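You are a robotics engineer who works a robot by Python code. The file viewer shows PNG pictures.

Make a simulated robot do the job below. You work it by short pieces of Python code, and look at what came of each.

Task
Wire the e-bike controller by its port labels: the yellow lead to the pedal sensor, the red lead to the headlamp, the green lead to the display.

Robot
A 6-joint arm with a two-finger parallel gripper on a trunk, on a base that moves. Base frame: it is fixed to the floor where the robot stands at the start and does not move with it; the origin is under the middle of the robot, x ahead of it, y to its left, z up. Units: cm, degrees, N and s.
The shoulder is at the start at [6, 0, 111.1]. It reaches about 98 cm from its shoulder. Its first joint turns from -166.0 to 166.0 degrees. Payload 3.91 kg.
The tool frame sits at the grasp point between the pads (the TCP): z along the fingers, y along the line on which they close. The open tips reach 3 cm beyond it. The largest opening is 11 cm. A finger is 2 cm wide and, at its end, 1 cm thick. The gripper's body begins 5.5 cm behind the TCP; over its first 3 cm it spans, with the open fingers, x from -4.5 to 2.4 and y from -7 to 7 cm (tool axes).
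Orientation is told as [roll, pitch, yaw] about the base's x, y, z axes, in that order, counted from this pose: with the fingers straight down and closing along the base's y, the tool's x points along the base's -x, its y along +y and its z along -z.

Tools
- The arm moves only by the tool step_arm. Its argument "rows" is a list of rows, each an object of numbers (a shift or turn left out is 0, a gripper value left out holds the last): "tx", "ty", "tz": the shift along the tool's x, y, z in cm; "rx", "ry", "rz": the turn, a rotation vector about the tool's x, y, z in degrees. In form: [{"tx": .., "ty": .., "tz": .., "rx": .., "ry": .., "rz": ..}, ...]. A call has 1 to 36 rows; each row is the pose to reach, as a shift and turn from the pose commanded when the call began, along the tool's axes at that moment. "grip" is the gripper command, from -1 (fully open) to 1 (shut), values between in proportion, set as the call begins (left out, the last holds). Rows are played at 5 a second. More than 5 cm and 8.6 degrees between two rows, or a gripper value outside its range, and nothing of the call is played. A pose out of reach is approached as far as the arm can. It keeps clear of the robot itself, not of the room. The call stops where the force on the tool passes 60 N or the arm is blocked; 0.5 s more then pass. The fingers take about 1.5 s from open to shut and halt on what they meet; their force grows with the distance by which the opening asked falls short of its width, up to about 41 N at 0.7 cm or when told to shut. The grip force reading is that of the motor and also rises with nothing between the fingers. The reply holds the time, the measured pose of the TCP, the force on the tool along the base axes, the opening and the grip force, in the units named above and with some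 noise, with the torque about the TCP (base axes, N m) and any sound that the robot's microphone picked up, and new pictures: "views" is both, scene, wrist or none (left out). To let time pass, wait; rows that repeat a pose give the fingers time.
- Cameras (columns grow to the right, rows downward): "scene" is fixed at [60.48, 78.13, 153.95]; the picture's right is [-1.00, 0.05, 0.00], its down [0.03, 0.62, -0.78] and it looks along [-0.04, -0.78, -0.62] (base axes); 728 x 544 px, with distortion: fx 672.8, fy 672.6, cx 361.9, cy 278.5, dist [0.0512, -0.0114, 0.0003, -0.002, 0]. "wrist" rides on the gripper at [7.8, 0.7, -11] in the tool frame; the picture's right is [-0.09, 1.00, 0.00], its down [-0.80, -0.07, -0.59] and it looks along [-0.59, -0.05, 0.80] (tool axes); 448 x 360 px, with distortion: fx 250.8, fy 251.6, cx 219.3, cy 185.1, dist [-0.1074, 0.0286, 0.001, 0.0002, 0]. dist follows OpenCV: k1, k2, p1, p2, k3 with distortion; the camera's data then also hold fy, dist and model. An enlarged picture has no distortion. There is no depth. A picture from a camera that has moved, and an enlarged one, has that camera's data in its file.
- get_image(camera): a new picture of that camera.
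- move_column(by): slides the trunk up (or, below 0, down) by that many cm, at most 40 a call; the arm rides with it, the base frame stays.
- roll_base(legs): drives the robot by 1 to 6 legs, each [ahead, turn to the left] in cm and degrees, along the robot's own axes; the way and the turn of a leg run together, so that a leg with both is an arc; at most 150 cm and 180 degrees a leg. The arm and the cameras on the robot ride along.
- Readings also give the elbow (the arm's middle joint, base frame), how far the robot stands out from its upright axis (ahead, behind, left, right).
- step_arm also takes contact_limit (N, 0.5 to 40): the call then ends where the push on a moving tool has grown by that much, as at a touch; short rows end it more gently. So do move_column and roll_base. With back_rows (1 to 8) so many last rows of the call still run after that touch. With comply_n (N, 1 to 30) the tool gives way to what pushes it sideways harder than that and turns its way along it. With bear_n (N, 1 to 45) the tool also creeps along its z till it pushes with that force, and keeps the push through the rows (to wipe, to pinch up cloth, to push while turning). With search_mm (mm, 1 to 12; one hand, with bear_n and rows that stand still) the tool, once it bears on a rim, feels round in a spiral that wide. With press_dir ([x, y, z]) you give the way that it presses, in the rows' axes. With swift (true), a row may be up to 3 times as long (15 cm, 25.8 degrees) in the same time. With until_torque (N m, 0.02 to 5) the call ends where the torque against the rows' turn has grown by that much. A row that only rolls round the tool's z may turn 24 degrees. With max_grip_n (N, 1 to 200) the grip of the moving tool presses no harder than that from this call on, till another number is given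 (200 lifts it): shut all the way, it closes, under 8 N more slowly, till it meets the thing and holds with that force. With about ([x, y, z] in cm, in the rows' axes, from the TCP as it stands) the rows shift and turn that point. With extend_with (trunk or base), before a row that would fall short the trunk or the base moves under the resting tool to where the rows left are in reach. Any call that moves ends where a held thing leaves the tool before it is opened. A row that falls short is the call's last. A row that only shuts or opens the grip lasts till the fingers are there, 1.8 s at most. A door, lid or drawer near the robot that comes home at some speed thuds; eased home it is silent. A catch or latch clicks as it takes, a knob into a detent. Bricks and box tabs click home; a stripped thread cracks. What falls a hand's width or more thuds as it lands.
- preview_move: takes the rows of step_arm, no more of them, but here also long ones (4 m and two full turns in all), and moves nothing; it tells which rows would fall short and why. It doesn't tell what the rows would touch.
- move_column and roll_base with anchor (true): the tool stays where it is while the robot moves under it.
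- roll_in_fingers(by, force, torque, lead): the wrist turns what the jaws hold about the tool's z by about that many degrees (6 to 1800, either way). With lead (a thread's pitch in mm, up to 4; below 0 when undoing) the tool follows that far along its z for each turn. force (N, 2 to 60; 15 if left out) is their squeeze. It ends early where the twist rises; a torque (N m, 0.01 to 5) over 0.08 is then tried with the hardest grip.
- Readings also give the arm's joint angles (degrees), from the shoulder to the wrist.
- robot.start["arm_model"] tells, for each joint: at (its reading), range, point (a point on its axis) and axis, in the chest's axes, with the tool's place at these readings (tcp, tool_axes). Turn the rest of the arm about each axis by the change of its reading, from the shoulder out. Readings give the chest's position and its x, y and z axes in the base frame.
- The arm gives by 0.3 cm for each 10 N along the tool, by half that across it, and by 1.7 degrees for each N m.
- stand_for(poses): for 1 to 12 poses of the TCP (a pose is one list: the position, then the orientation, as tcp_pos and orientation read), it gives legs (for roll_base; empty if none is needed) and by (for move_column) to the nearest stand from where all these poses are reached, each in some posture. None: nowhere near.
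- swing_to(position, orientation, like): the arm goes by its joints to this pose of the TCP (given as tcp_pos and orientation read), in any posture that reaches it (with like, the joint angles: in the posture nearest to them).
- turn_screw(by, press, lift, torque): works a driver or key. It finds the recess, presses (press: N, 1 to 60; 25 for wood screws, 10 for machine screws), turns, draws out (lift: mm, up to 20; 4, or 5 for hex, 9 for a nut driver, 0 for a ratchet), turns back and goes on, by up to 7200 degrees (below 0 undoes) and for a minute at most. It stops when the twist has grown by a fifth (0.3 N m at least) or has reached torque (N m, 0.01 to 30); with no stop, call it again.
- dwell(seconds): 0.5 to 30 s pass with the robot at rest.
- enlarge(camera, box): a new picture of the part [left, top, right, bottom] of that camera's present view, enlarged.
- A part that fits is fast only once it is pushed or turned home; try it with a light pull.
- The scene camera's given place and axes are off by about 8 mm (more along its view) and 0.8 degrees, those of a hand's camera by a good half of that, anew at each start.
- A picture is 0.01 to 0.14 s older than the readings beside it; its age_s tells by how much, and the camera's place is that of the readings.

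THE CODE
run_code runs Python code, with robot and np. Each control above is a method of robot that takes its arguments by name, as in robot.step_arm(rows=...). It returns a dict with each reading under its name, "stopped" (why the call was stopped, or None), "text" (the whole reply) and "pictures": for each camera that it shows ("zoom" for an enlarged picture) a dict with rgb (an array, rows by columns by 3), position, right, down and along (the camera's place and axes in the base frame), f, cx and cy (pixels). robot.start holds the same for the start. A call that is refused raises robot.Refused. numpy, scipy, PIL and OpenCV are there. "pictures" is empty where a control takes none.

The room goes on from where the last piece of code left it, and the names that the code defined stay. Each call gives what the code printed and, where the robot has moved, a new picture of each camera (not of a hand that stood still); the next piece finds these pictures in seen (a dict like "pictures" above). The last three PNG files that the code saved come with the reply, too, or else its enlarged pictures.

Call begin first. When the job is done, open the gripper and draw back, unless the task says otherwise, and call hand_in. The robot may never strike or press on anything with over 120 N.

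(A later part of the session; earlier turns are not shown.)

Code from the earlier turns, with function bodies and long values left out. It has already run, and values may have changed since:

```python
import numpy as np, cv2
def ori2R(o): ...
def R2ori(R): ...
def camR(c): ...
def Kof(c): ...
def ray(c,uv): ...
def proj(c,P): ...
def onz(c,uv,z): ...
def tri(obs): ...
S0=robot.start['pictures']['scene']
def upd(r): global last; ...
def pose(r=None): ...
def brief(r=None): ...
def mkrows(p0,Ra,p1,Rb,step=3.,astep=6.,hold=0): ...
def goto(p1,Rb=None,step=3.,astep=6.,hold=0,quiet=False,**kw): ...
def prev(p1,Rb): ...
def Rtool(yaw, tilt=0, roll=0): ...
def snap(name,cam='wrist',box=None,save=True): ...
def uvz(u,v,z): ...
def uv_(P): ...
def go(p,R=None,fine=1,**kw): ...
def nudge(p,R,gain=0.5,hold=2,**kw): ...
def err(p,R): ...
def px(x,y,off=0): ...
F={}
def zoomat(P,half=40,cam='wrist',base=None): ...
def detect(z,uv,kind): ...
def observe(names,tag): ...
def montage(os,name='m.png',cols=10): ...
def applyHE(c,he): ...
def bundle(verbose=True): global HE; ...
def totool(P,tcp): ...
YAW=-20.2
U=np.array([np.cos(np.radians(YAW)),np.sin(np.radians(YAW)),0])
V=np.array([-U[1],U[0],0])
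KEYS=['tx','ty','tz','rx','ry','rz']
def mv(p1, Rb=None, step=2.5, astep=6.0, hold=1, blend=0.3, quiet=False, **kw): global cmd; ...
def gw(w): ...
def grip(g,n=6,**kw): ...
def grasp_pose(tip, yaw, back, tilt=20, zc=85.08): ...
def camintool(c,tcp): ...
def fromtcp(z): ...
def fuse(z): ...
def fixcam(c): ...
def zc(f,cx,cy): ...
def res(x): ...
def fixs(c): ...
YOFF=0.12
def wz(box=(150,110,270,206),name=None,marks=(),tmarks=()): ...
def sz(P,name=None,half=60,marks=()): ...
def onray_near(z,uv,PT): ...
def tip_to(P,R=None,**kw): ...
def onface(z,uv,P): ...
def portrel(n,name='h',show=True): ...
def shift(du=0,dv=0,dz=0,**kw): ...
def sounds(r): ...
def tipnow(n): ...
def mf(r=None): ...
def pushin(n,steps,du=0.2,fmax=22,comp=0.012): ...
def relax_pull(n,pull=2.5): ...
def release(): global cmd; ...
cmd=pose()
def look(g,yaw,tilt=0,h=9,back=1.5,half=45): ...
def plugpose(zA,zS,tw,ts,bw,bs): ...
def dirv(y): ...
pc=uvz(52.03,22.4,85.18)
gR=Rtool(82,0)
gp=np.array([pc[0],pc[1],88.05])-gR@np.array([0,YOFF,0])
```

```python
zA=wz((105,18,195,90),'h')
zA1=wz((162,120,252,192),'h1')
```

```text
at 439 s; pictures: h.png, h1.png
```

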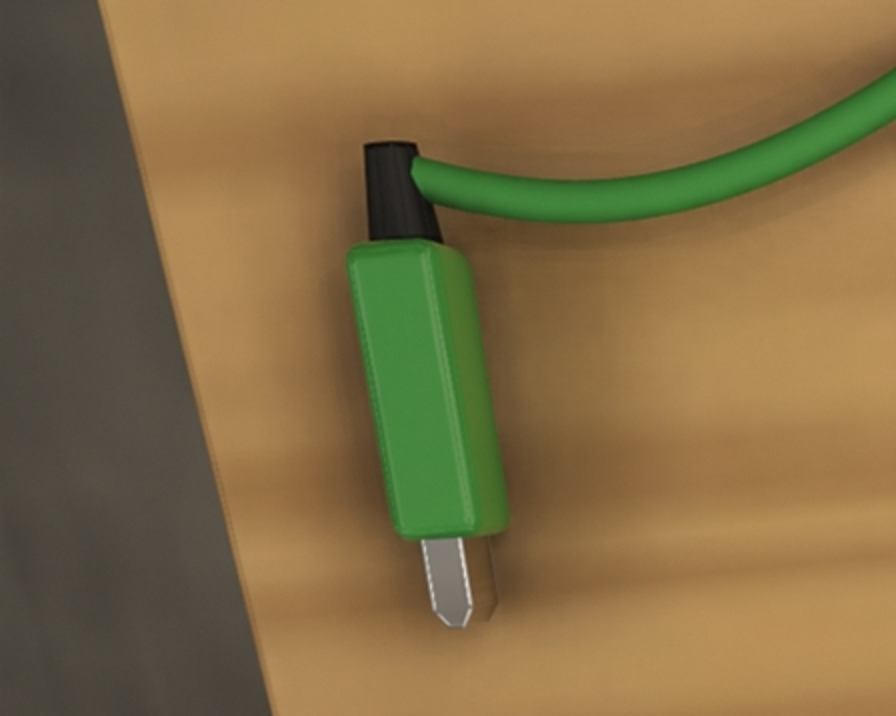

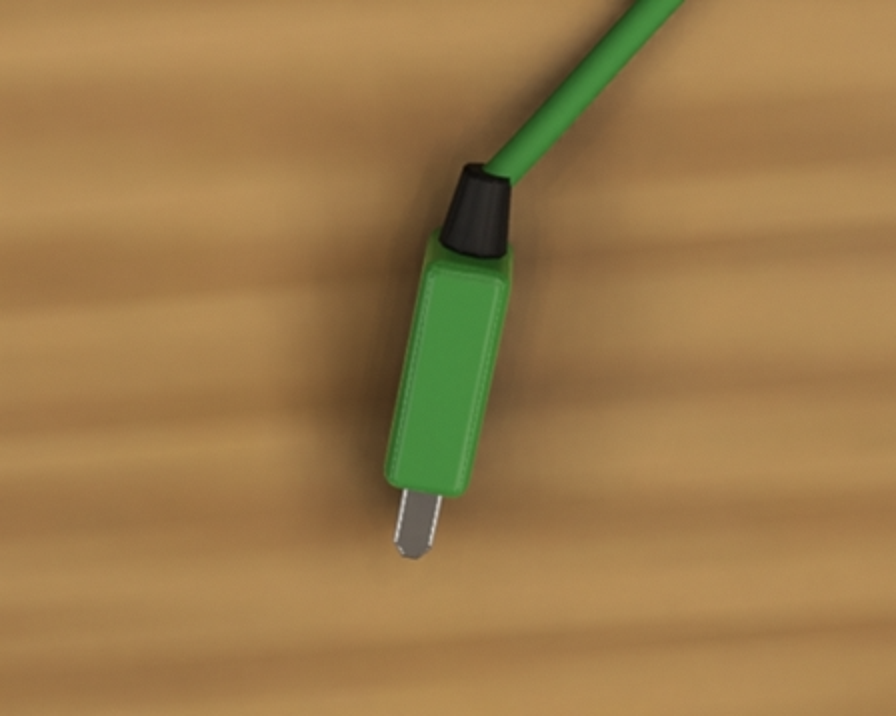

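```python
def toppose(z,f,r,zz=86.58):
    a=onz(z,px(*f),zz);b=onz(z,px(*r),zz);d=a-b;y=np.degrees(np.arctan2(d[1],d[0]));c=(a+b)/2
    print(c,uv_(c),y,np.linalg.norm(d));return c,y
c2,y2=toppose(zA,(436,536),(391,250));c1,y1=toppose(zA1,(426,491),(466,272))
gR=Rtool(y2,0);gp=np.array([c2[0],c2[1],85.85+3])-gR@np.array([0,YOFF,0])+0.15*dirv(y2)
mv(gp+[0,0,6],gR,grip=gw(3))
mv(gp+[0,0,1.5],gR,hold=3,step=1.2)
z=wz((140,90,280,202),'h',marks=[c2,c2+1.3*dirv(y2),c2-1.3*dirv(y2)],tmarks=[(1,YOFF+1.5,3),(1,YOFF-1.5,3)])
```

```text
[ 49.24 -11.56  86.58] [50.21  6.16 86.58] -23.158488370195084 2.6790412791535427
[ 61.15 -10.85  86.58] [61.14 10.93 86.58] -36.468629615210276 2.6795093872147198
t 440.6 pos [49.46, -11.67, 94.65] ori [0.1, 0.1, -23.2] F [0.3, 0.2, -0.2] M [0.02, 0.01, 0.0] open 3.04 gf 0.1 stop None
t 442.1 pos [49.46, -11.92, 90.47] ori [0.1, 0.2, -23.2] F [0.4, 0.8, 0.3] M [0.04, -0.02, -0.02] open 3.04 gf 0.1 stop None
at 442 s; pictures: scene, wrist, h.png
```

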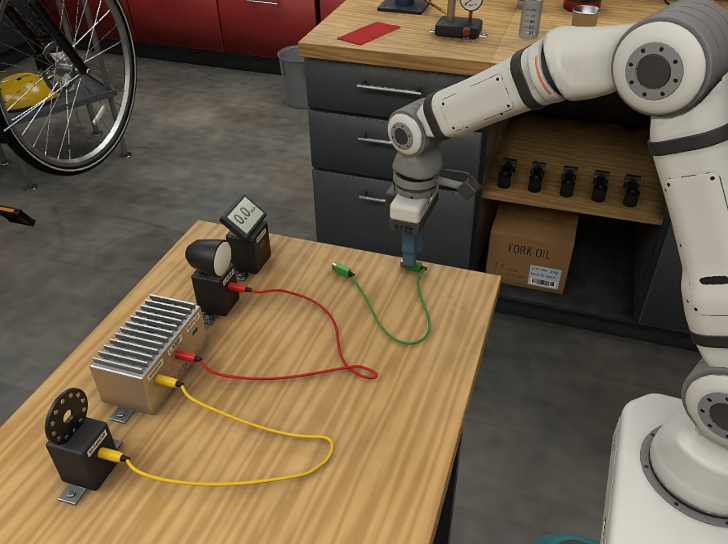

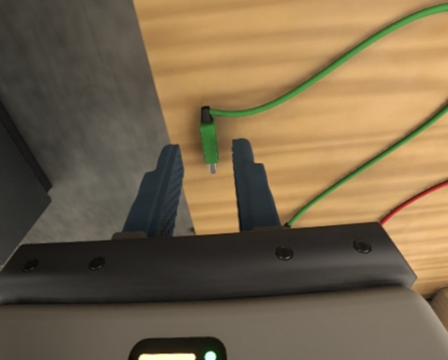

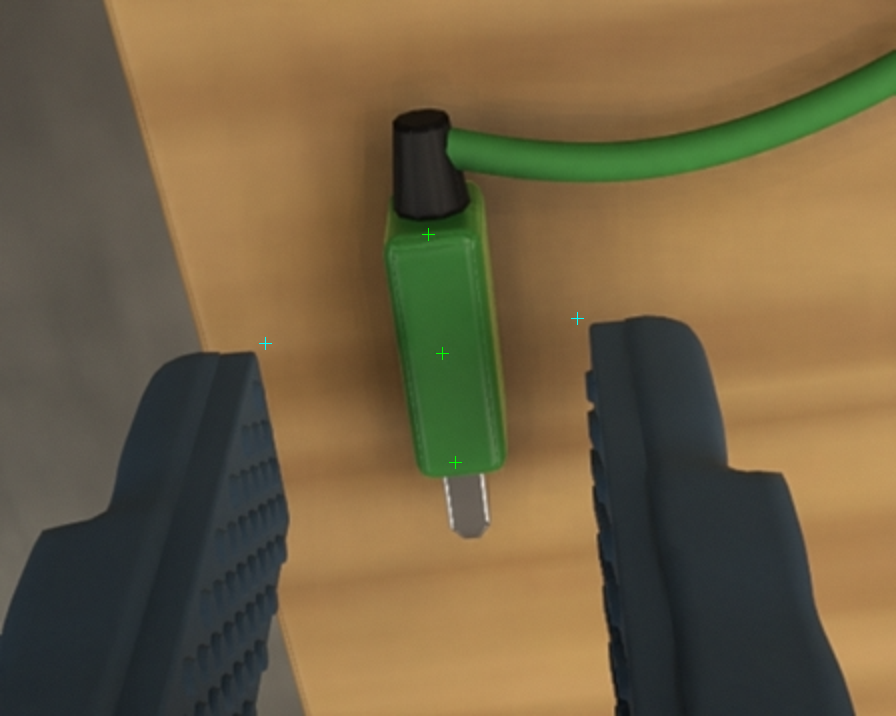

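```python
r=mv(gp+0.1*dirv(y2),gR,step=0.3,hold=2,contact_limit=4)
grip(1,9,max_grip_n=20)
pivT=np.array([0,YOFF-0.45,3.85])
mv(cmd[0]+[0,0,2],step=0.7)
Rr=Rtool(YAW,0,42);piv=uvz(53,12.5,85.0)
prev(piv+[0,0,2]-Rr@pivT,Rr)
mv(piv+[0,0,2]-Rtool(YAW,0)@pivT,Rtool(YAW,0),step=1)
mv(piv+[0,0,2]-Rr@pivT,Rr,astep=4,hold=2,contact_limit=4)
r=mv(piv+[0,0,-0.3]-Rr@pivT,Rr,step=0.12,contact_limit=2.5)
print(pose()[0]+pose()[1]@pivT)
z=wz((140,90,280,202),'h')
zS=sz(piv,'s')
```

```text
t 444.2 pos [49.24, -11.61, 88.89] ori [0.1, 0.2, -23.2] F [0.4, -0.3, 0.3] M [0.01, 0.03, -0.03] open 3.04 gf 0.1 stop None
t 447.2 pos [49.25, -11.64, 88.89] ori [0.3, -0.1, -23.0] F [0.2, 0.6, 0.2] M [0.0, -0.01, 0.02] open 0.9 gf 26.4 stop None
t 448.2 pos [49.3, -11.61, 90.82] ori [0.3, -0.2, -23.0] F [-0.1, -0.8, -0.1] M [-0.02, 0.03, -0.03] open 0.9 gf 25.9 stop None
every row is in reach
t 450.3 pos [54.23, -6.19, 90.81] ori [-0.3, -0.1, -20.4] F [0.4, 0.3, 0.1] M [0.01, 0.02, 0.0] open 0.9 gf 26.8 stop None
t 453.1 pos [53.49, -8.91, 90.13] ori [42.1, -0.2, -20.4] F [0.3, 0.1, 0.5] M [0.0, 0.02, -0.02] open 0.9 gf 26.0 stop None
t 457.2 pos [53.13, -8.82, 88.2] ori [42.1, -0.1, -20.4] F [-0.9, 0.4, 1.8] M [0.02, 0.02, -0.01] open 0.9 gf 26.3 stop stopped in row 18: the force on the tool changed by as much as was asked; the commanded pose now lies on the row's line, as far along as the tool got
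[53.95 -6.63 85.12]
at 457 s; pictures: scene, wrist, h.png, s.png
```

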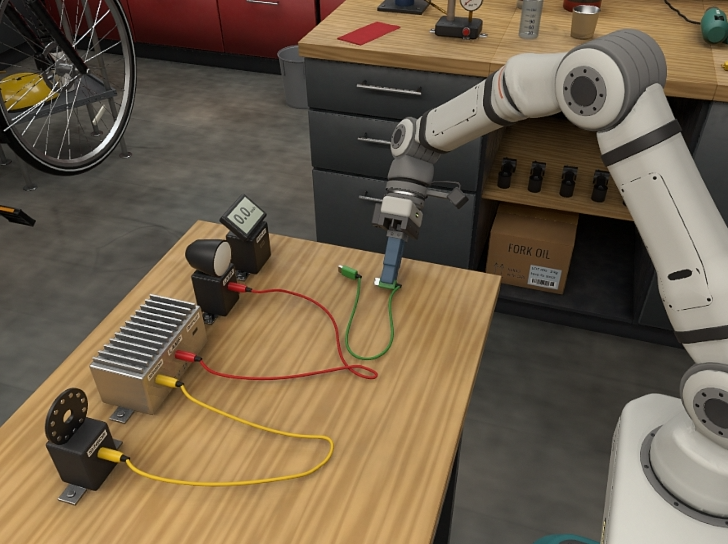

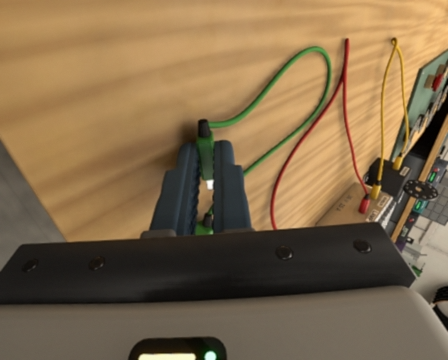

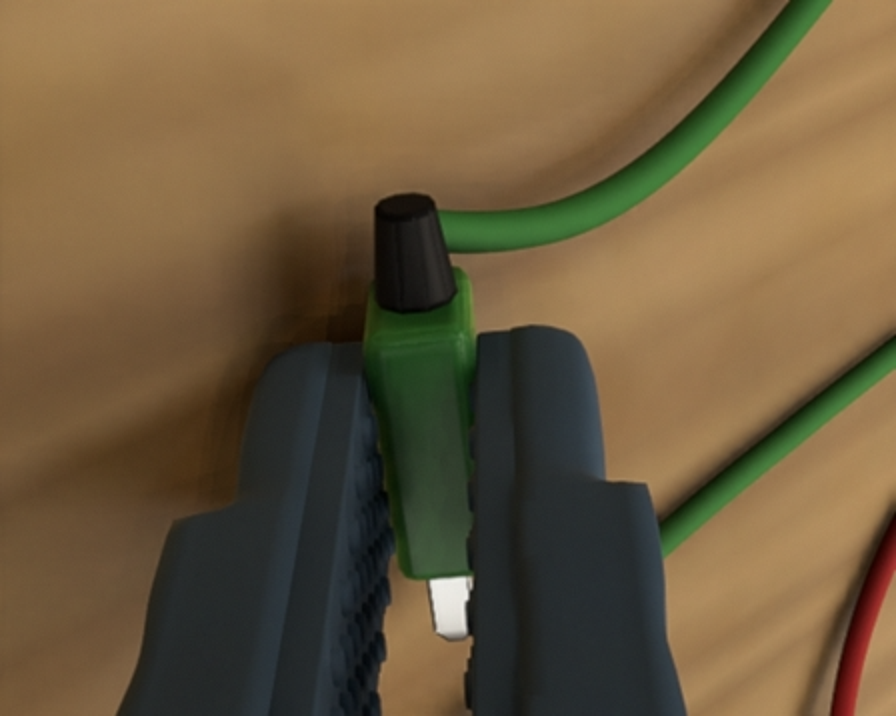

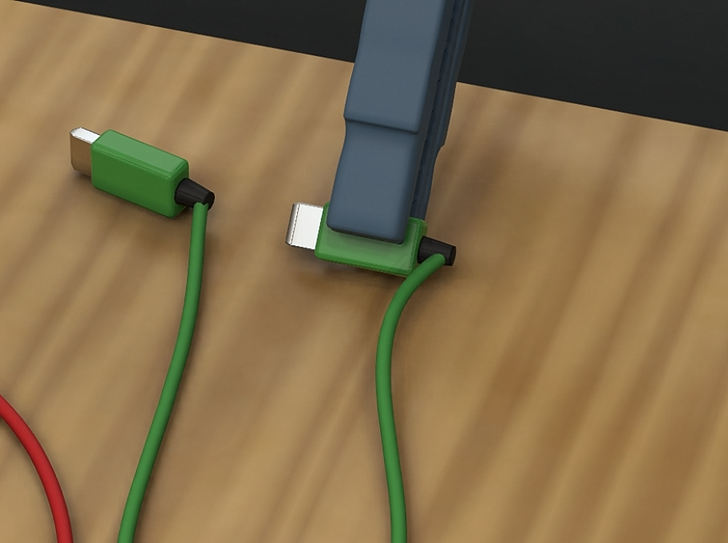

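```python
def laydown(side=-1):
    global cmd
    mv(cmd[0]+cmd[1][:,1]*(-side)*0.4,step=0.2,hold=3,grip=gw(1.6),blend=0)
    mv(cmd[0]+V*side*1.8+[0,0,0.3],step=0.25,hold=1,contact_limit=4)
    mv(cmd[0]+V*side*1.0+[0,0,4],step=1,hold=2)
laydown(-1)
zS=sz(piv,'s')
```

```text
t 458.3 pos [53.15, -8.44, 88.6] ori [42.1, -0.1, -20.4] F [-0.8, 0.9, -0.2] M [-0.02, -0.01, -0.02] open 1.58 gf 0.1 stop None
t 460.4 pos [52.56, -10.23, 88.74] ori [42.1, -0.1, -20.4] F [0.0, 0.1, -0.1] M [0.01, -0.05, 0.03] open 1.58 gf 0.2 stop None
t 461.8 pos [52.31, -11.09, 92.84] ori [42.1, 0.0, -20.5] F [-0.1, -0.5, -1.0] M [0.0, 0.0, 0.03] open 1.58 gf 0.0 stop None
at 462 s; pictures: scene, wrist, s.png
```

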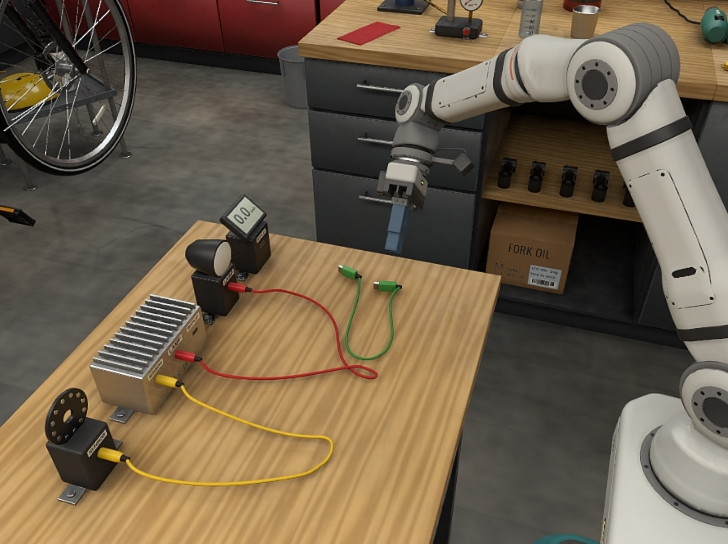

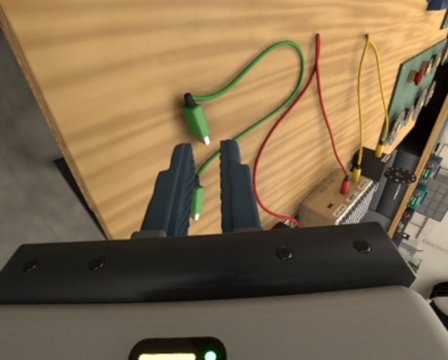

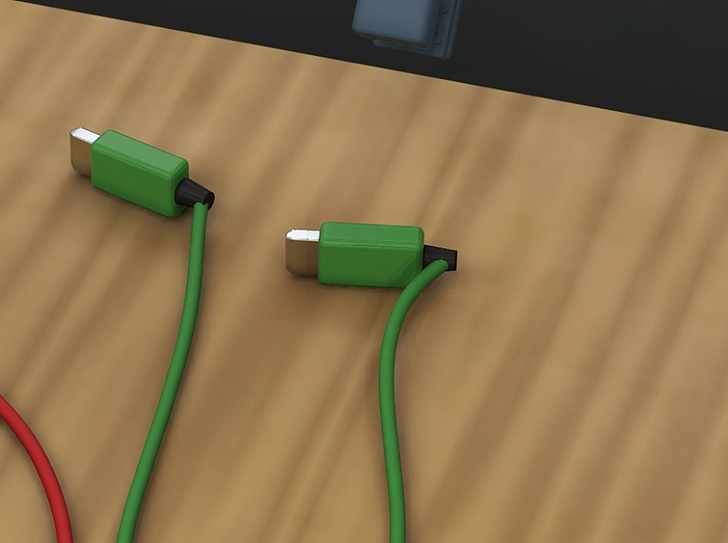

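```python
mv(cmd[0]+[0,0,4],Rtool(YAW,0,20))
mv(uvz(58,12,99),Rtool(YAW,-10),hold=3,grip=gw(8))
upd(robot.dwell(seconds=0.5))
base=fixcam(robot.get_image(camera='wrist')['pictures']['wrist']);u,v=proj(base,uvz(57,12,86))[0]
zA=wz((u-85,v-68,u+85,v+68),'h')
```

```text
t 463.2 pos [52.33, -11.25, 96.89] ori [19.7, -0.1, -20.1] F [-0.6, 0.1, -0.4] M [0.01, -0.02, -0.01] open 1.58 gf 0.0 stop None
t 464.8 pos [58.82, -8.75, 99.05] ori [-0.2, 9.9, -20.2] F [-0.9, 0.2, 0.9] M [0.01, 0.02, -0.01] open 7.97 gf 0.1 stop None
at 465 s; pictures: scene, wrist, h.png
```

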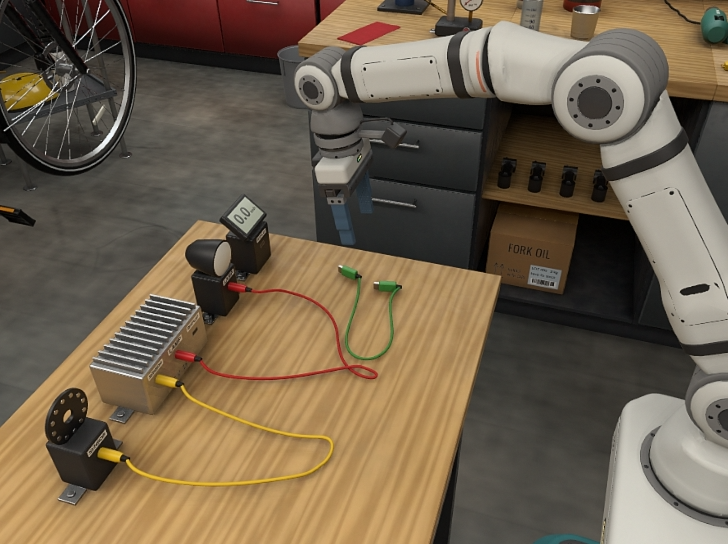

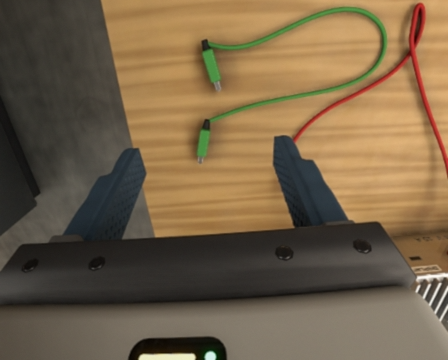

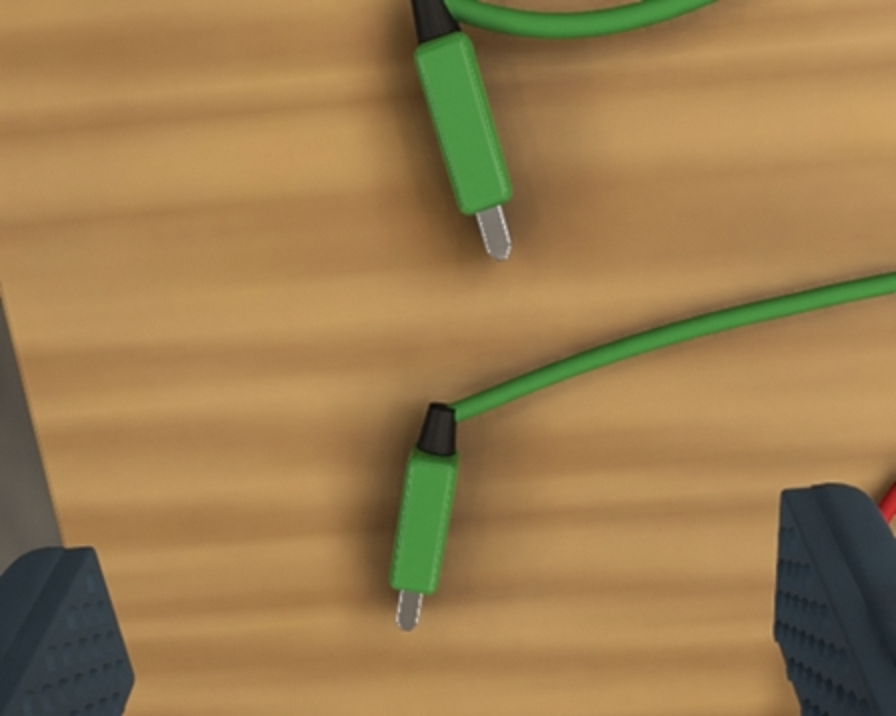

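```python
c2,y2=toppose(zA,(487,207),(442,42));c1,y1=toppose(zA,(413,593),(433,463))
def topple(c,y,side,fwd=0.1):
    # side=+1: falls to its left
    global cmd
    R=Rtool(y,0);n=dirv(y+90)*side
    piv=np.array([c[0],c[1],84.97])+n*0.45+dirv(y)*fwd
    def tcp_for(x,zb): return piv+n*(x-1.0)+[0,0,zb+3]-R@np.array([0,YOFF,0])
    mv(tcp_for(-1.5,7),R,grip=1)
    mv(tcp_for(-1.5,1.0),R,step=1.0,hold=2,contact_limit=4)
    p0,Ra=cmd
    path=[(-1.2,1.0),(-0.9,1.0)]
    for th in np.radians(np.arange(8,91,8.2)):
        path.append((-1.15*np.cos(th)+1.25*np.sin(th)+0.25,1.15*np.sin(th)+1.25*np.cos(th)-0.25+0.15*th/1.57))
    path+= [path[-1]]*2
    rows=[dict(zip(KEYS[:3],[float(q) for q in Ra.T@(tcp_for(*pp)-p0)])) for pp in path]
    r=upd(robot.step_arm(rows=rows,contact_limit=4));brief();cmd=pose()
    z=wz((140,90,280,202),'h')
    mv(cmd[0]+[0,0,4],step=0.6,hold=3)
    return piv
piv=topple(c1,y1,+1)
zS=sz(piv,'s')
```

```text
[53.9  -6.31 86.58] [52.76 12.69 86.58] -8.786701771777983 2.6808982905784853
[ 60.05 -10.21  86.58] [59.88 11.15 86.58] -35.00888156408631 2.7191163758640187
t 466.6 pos [58.96, -11.7, 94.8] ori [0.1, 0.2, -35.1] F [-0.4, -0.1, -0.2] M [-0.02, -0.03, -0.01] open 5.46 gf 0.1 stop None
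t 469.6 pos [58.72, -12.05, 88.91] ori [0.0, 0.3, -34.7] F [-0.5, -0.2, 0.2] M [0.02, 0.02, -0.01] open 0.0 gf 23.5 stop None
t 472.8 pos [60.52, -9.55, 89.0] ori [0.0, 0.3, -34.7] F [0.3, 0.7, -0.1] M [0.0, -0.01, 0.01] open 0.0 gf 23.9 stop None
t 474.9 pos [60.53, -9.63, 93.01] ori [0.0, 0.2, -34.7] F [-0.4, -0.1, 0.5] M [-0.04, -0.01, 0.02] open 0.0 gf 24.0 stop None
at 475 s; pictures: scene, wrist, h.png, s.png
```

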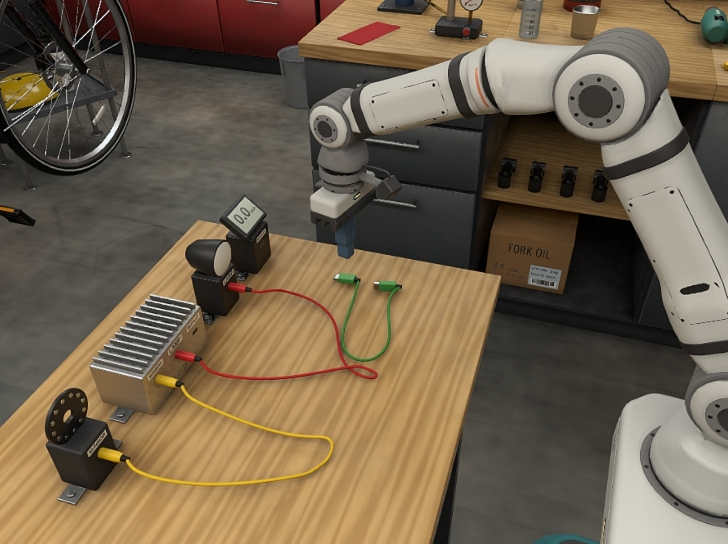

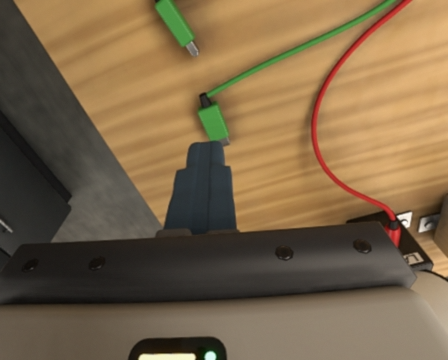

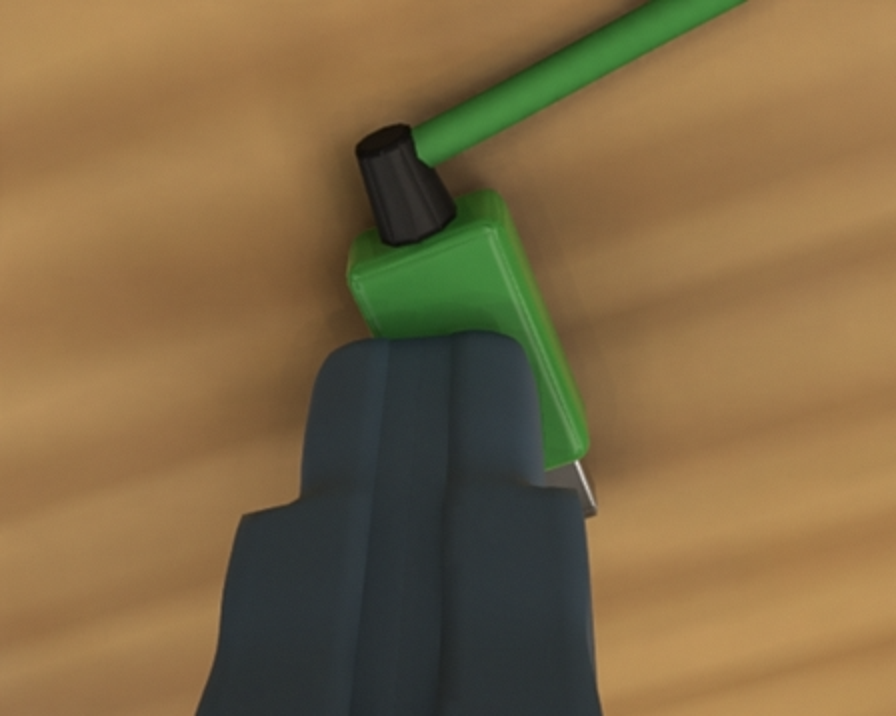

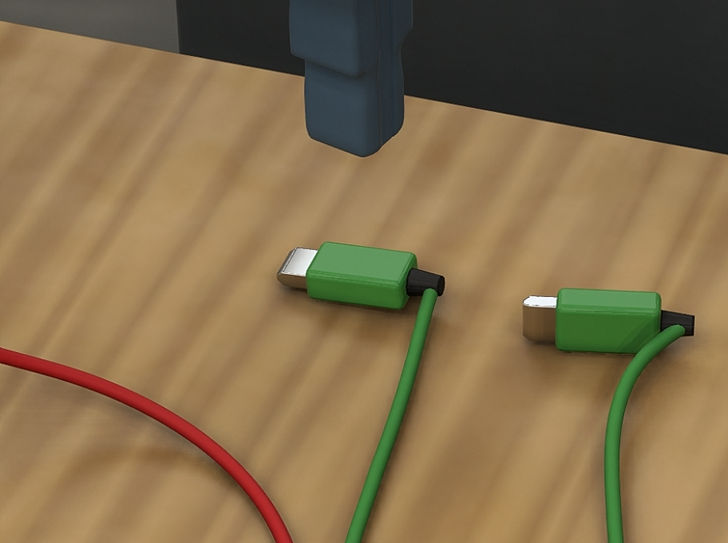

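```python
g=onz(fixs(S0),(346,279),85.5)
zA,zS=look(g,-20,-10,h=7,back=1.0,half=42)
```

```text
t 476.2 pos [59.5, -8.66, 94.96] ori [0.1, 10.0, -19.9] F [-0.2, 0.0, 0.8] M [0.01, -0.03, 0.0] open 5.95 gf 0.0 stop None
at 477 s; pictures: scene, wrist, h.png, s.png
```

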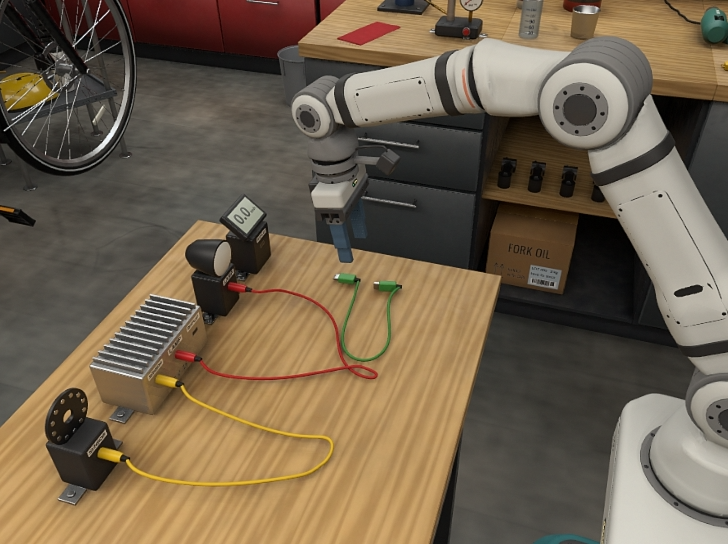

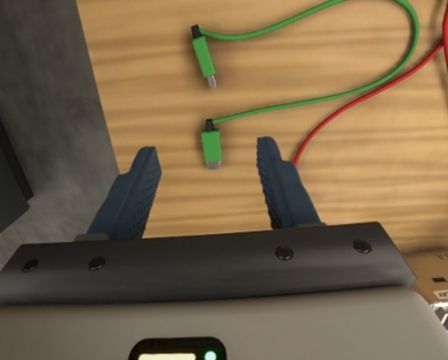

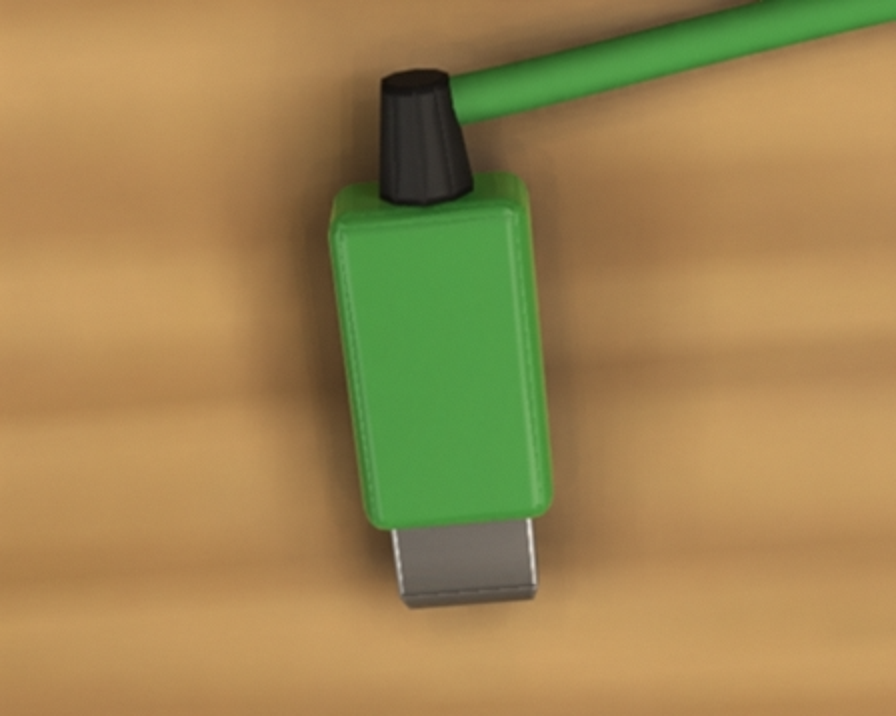

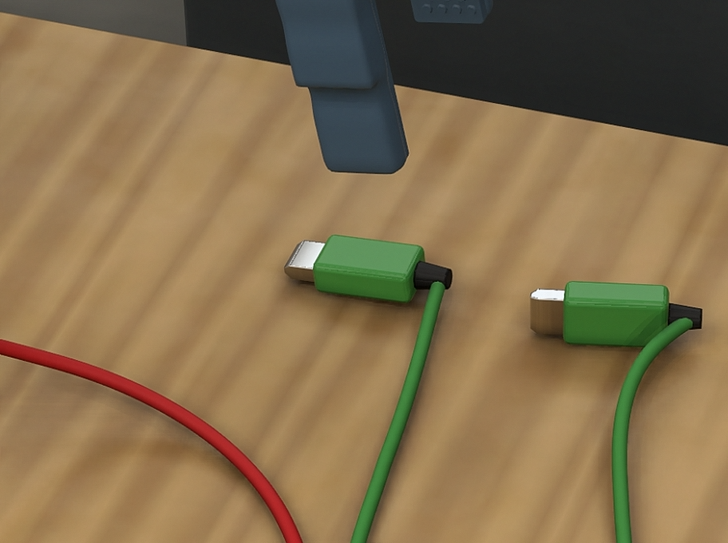

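```python
c1,y1=toppose(zA,(459,522),(428,219),85.88)
face=onz(zA,px(459,524),85.88);tg=onz(zA,px(471,603),85.55);BL=(tg-face)@dirv(y1);print(face,tg,BL)
tg=face+dirv(y1)*BL;tg[2]=85.44
gp,gR=grasp_pose(tg,y1,BL+2.45,tilt=15,zc=85.08)
mv(gp+[0,0,5],gR,grip=gw(3.4))
mv(gp+[0,0,1.4],gR,step=0.8,hold=3,contact_limit=4)
z=wz((140,90,280,202),'h',marks=[face,tg,face-2.7*dirv(y1)],tmarks=[(1,YOFF+1.7,3),(1,YOFF-1.7,3)])
```

```text
[60.57 -8.94 85.88] [59.93 12.52 85.88] -20.126663441369672 2.6034738819775263
[61.81 -9.4  85.88] [62.63 -9.68 85.55] 0.8687676758040753
t 478.2 pos [59.66, -8.59, 93.22] ori [-0.2, -15.1, -20.1] F [-1.1, -0.3, 0.1] M [0.01, 0.01, -0.01] open 3.48 gf 0.1 stop None
t 480.4 pos [59.78, -8.73, 89.69] ori [-0.2, -15.0, -20.1] F [-0.4, 0.5, -0.7] M [-0.01, 0.0, 0.02] open 3.48 gf 0.0 stop None
at 480 s; pictures: scene, wrist, h.png
```

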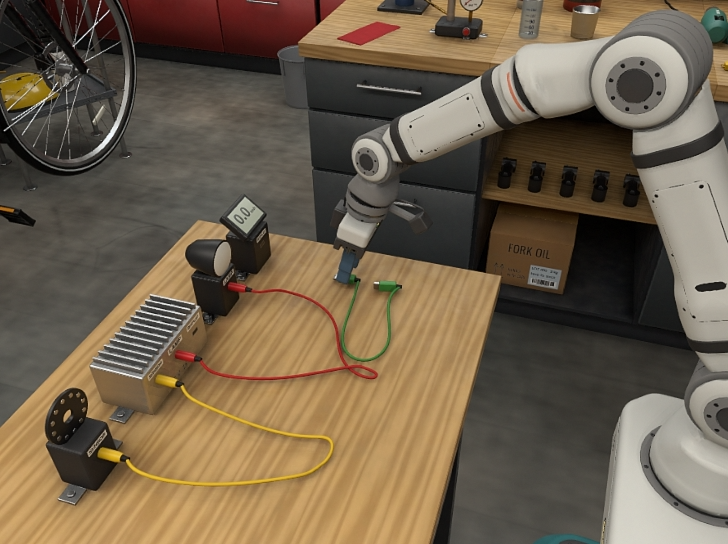

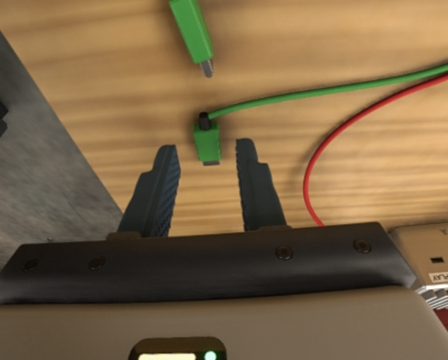

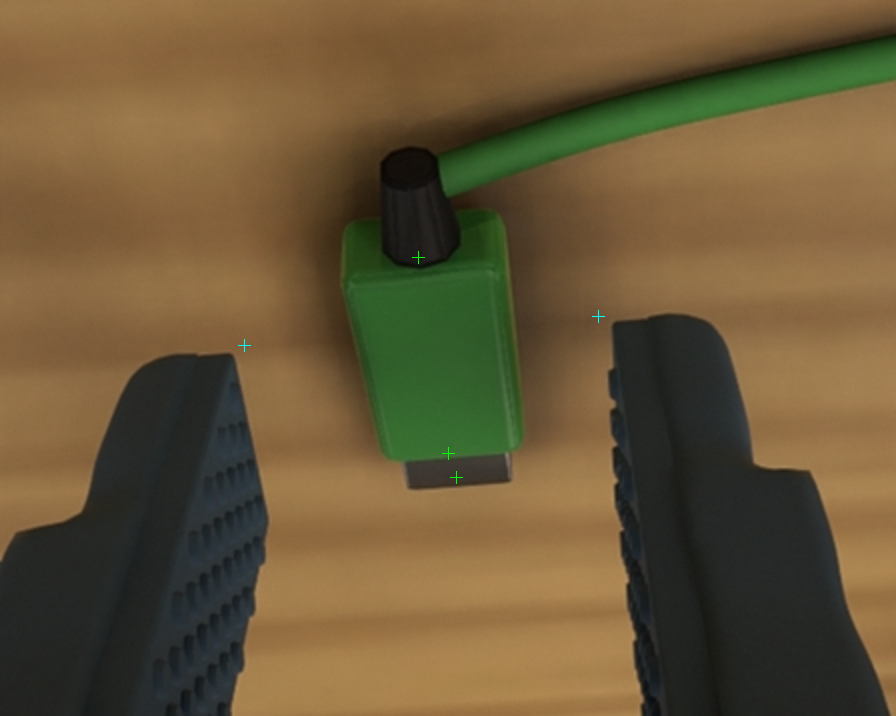

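```python
r=mv(gp,gR,step=0.25,hold=2,contact_limit=4)
grip(1,8,max_grip_n=200)
z=wz((172,140,247,200),'h1');tcp_g=z['tcp'];tipT0=totool(tg,tcp_g);print(tipT0)
Ri=Rtool(YAW,15);axT=Ri.T@U
mv(cmd[0]+[0,0,1.5],step=0.7)
mv(uvz(65,12.6,92.6),Ri,step=1,hold=3,contact_limit=3)
upd(robot.dwell(seconds=0.5))
z=wz((172,140,247,200),'h2',tmarks=[tipT0])
p_,R_=z['tcp'];tw=p_+R_@tipT0;ax=R_@axT
zS=sz(tw-2*U,'s',marks=[tw,tw-4.4*ax])
```

```text
t 482.2 pos [59.73, -8.82, 88.28] ori [-0.2, -15.0, -20.1] F [0.5, -0.9, -0.2] M [0.0, -0.04, 0.0] open 3.48 gf 0.0 stop None
t 484.4 pos [59.72, -8.82, 88.25] ori [0.0, -15.4, -20.1] F [0.6, -0.1, 0.7] M [0.03, 0.04, 0.01] open 1.46 gf 40.8 stop None
[-2.16  0.19  3.48]
t 485.5 pos [59.65, -8.8, 89.88] ori [0.0, -15.4, -20.1] F [-1.5, 0.2, -0.1] M [0.04, 0.01, 0.01] open 1.46 gf 41.0 stop None
t 488.9 pos [65.31, -10.64, 92.6] ori [0.0, -15.4, -20.1] F [0.6, -0.6, -0.3] M [0.01, -0.01, -0.05] open 1.46 gf 40.7 stop None
at 489 s; pictures: scene, wrist, h1.png, h2.png, s.png
```

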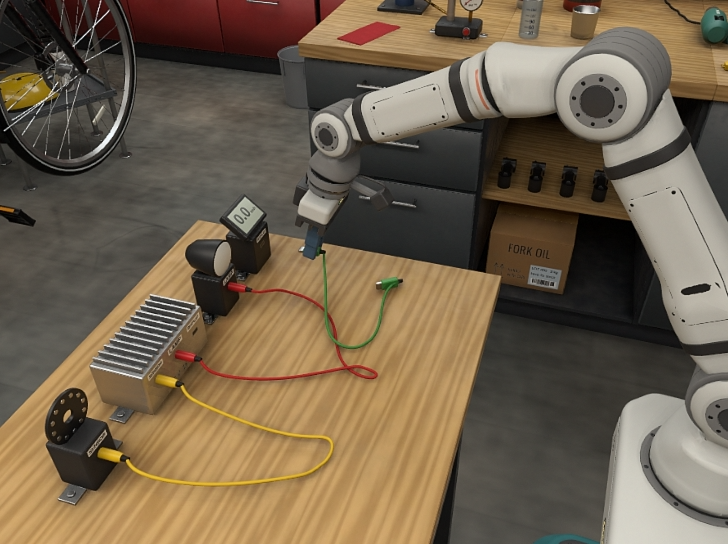

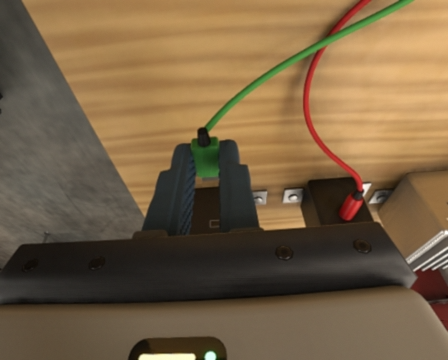

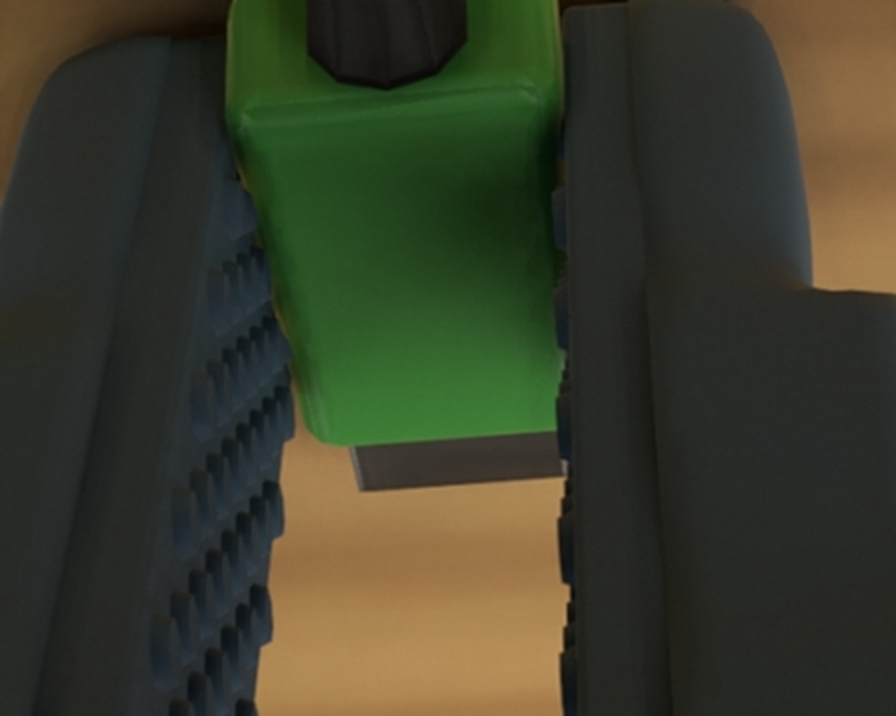

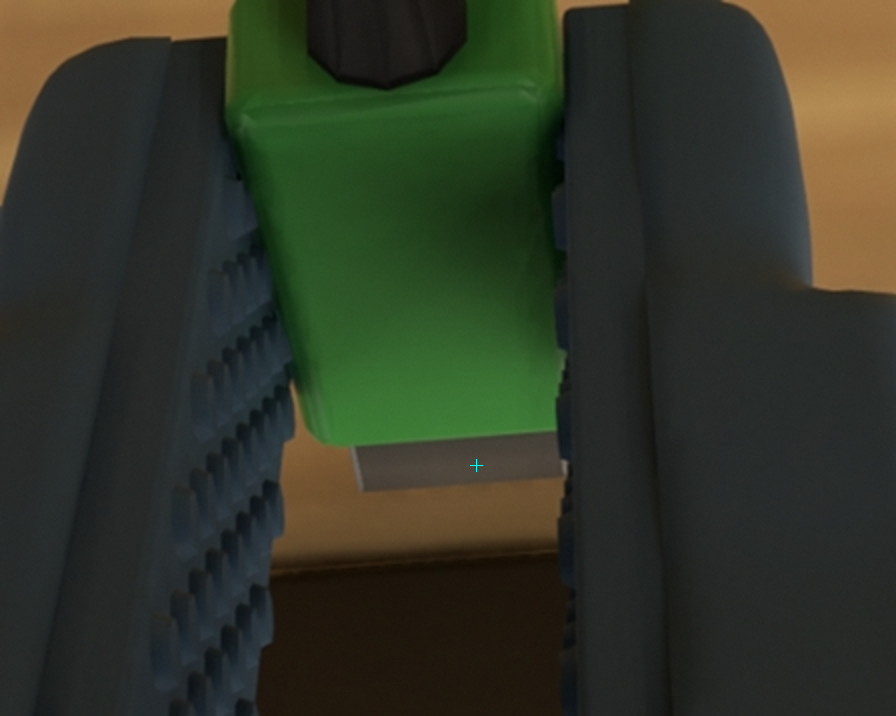

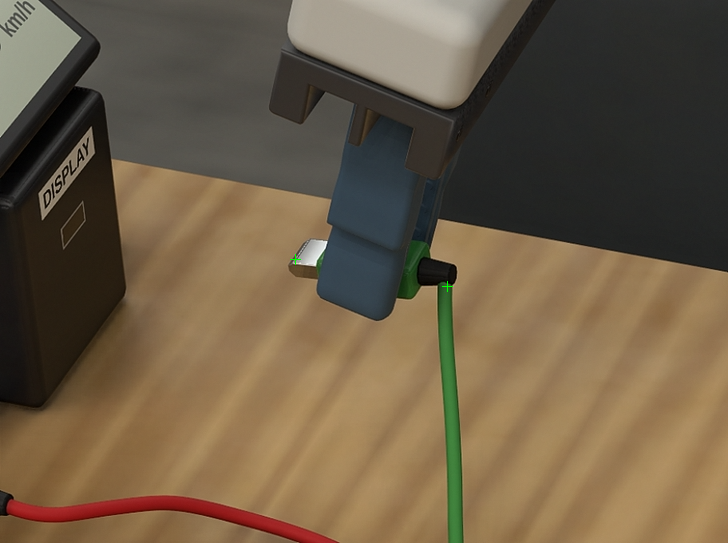

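```python
print(proj(zS,tw),proj(zS,tw-4.4*ax))
P,e=tri([(z,px(465,466)),(zS,(296,257))]);cT=totool(P,z['tcp']);print(cT,e,tipT0)
tipT=onray_near(z,px(465,466),tipT0);print(tipT)
tip_to(F['dD']-2.5*U,step=1.0,contact_limit=4)
tip_to(F['dD']-1.2*U,step=0.6,hold=3,contact_limit=5)
e,z=portrel('dD','h0')
zS=sz(F['dD']-1.5*U,'s',marks=[F['dD'],z['tcp'][0]+z['tcp'][1]@tipT])
```

```text
[[294.58 258.62]] [[446.76 286.04]]
[-2.15  0.12  3.46] [0. 0.] [-2.16  0.19  3.48]
[-2.16  0.12  3.48]
t 491.5 pos [69.19, -12.11, 92.48] ori [-0.1, -14.9, -20.2] F [0.5, -0.4, -0.4] M [0.0, 0.0, 0.03] open 1.46 gf 41.0 stop None
t 492.9 pos [70.33, -12.48, 92.43] ori [-0.1, -14.9, -20.2] F [-0.5, 0.1, 0.0] M [0.02, 0.0, -0.03] open 1.46 gf 40.9 stop None
NOT seen [0. 0. 0.] tip-port [-1.25  0.08 -0.03] ori [ -0.12 -14.93 -20.15]
at 493 s; pictures: scene, wrist, h0.png, s.png
```

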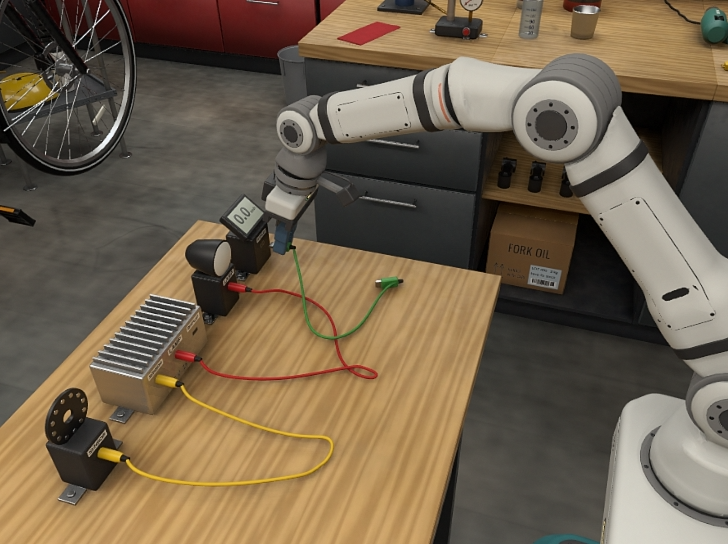

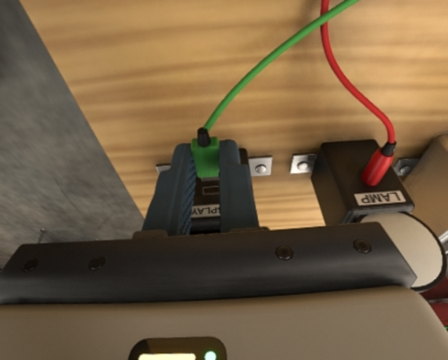

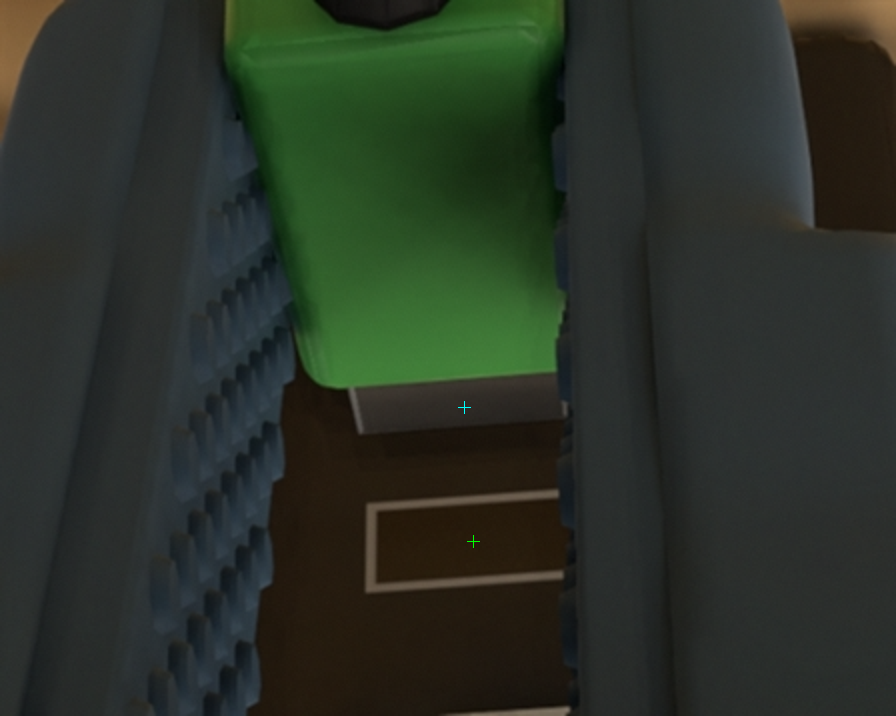

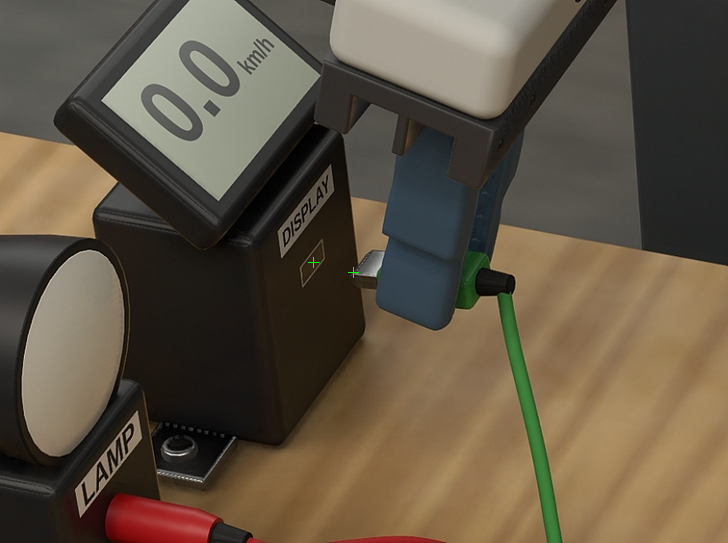

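```python
zb=wz((167,110,242,170),'h1',tmarks=[tipT-4.4*axT])
zS2=sz(F['dD']-4*U,'s',half=40)
```

```text
at 493 s; pictures: h1.png, s.png
```

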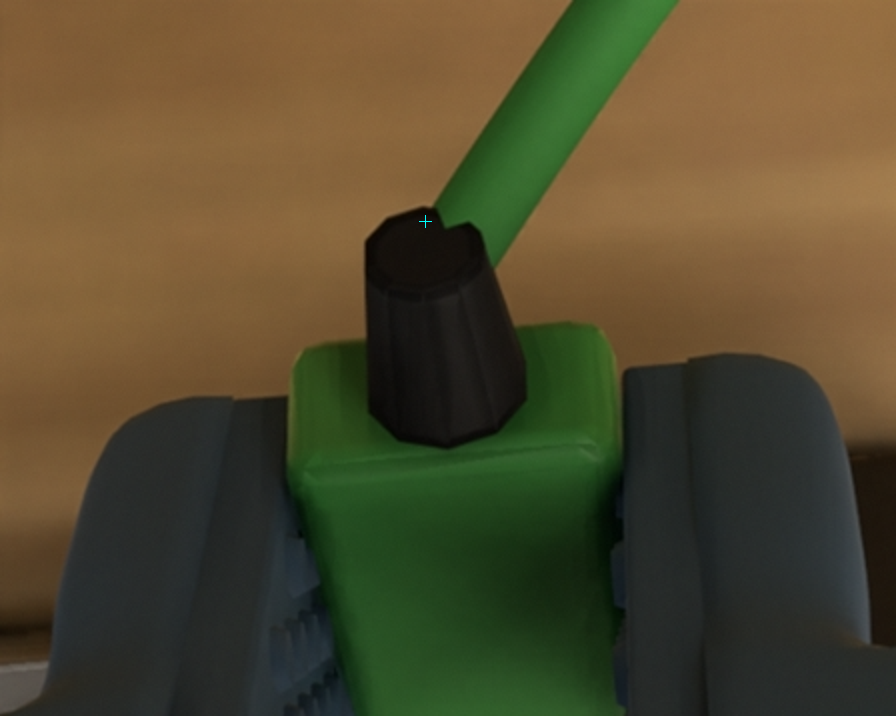

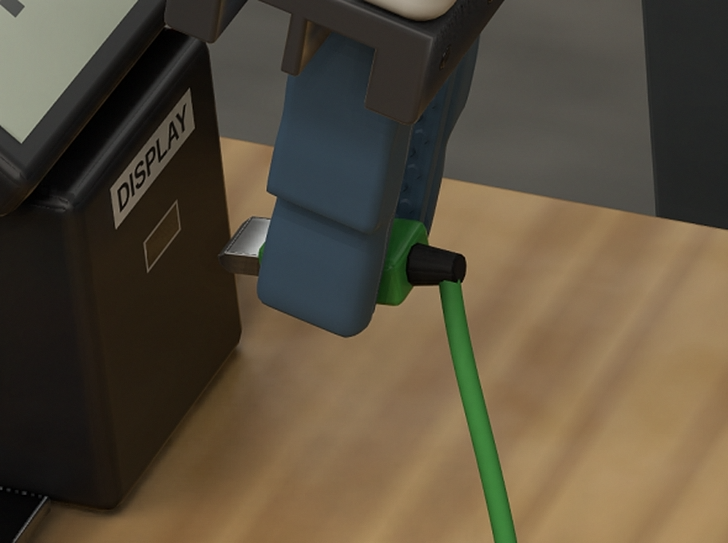

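```python
Pb,e1=tri([(zb,px(424,253)),(zS2,(458,267))]);Pt,e2=tri([(z,px(464,408)),(zS2,(233,241))])
d=Pt-Pb;print(e1,e2,uv_(d),np.linalg.norm(d),'pitch',np.degrees(np.arcsin(d[2]/np.linalg.norm(d))),'yaw',np.degrees(np.arctan2(d[1],d[0])))
print(totool(Pb,zb['tcp']),totool(Pt,z['tcp']),tipT)
```

```text
[0. 0.] [0.02 0.02] [ 4.47 -0.03 -0.37] 4.481238483276866 pitch -4.779193978782786 yaw -20.52752522305426
[2.23 0.16 1.67] [-1.99  0.14  3.18] [-2.16  0.12  3.48]
at 493 s; pictures: none, as the robot has not moved
```

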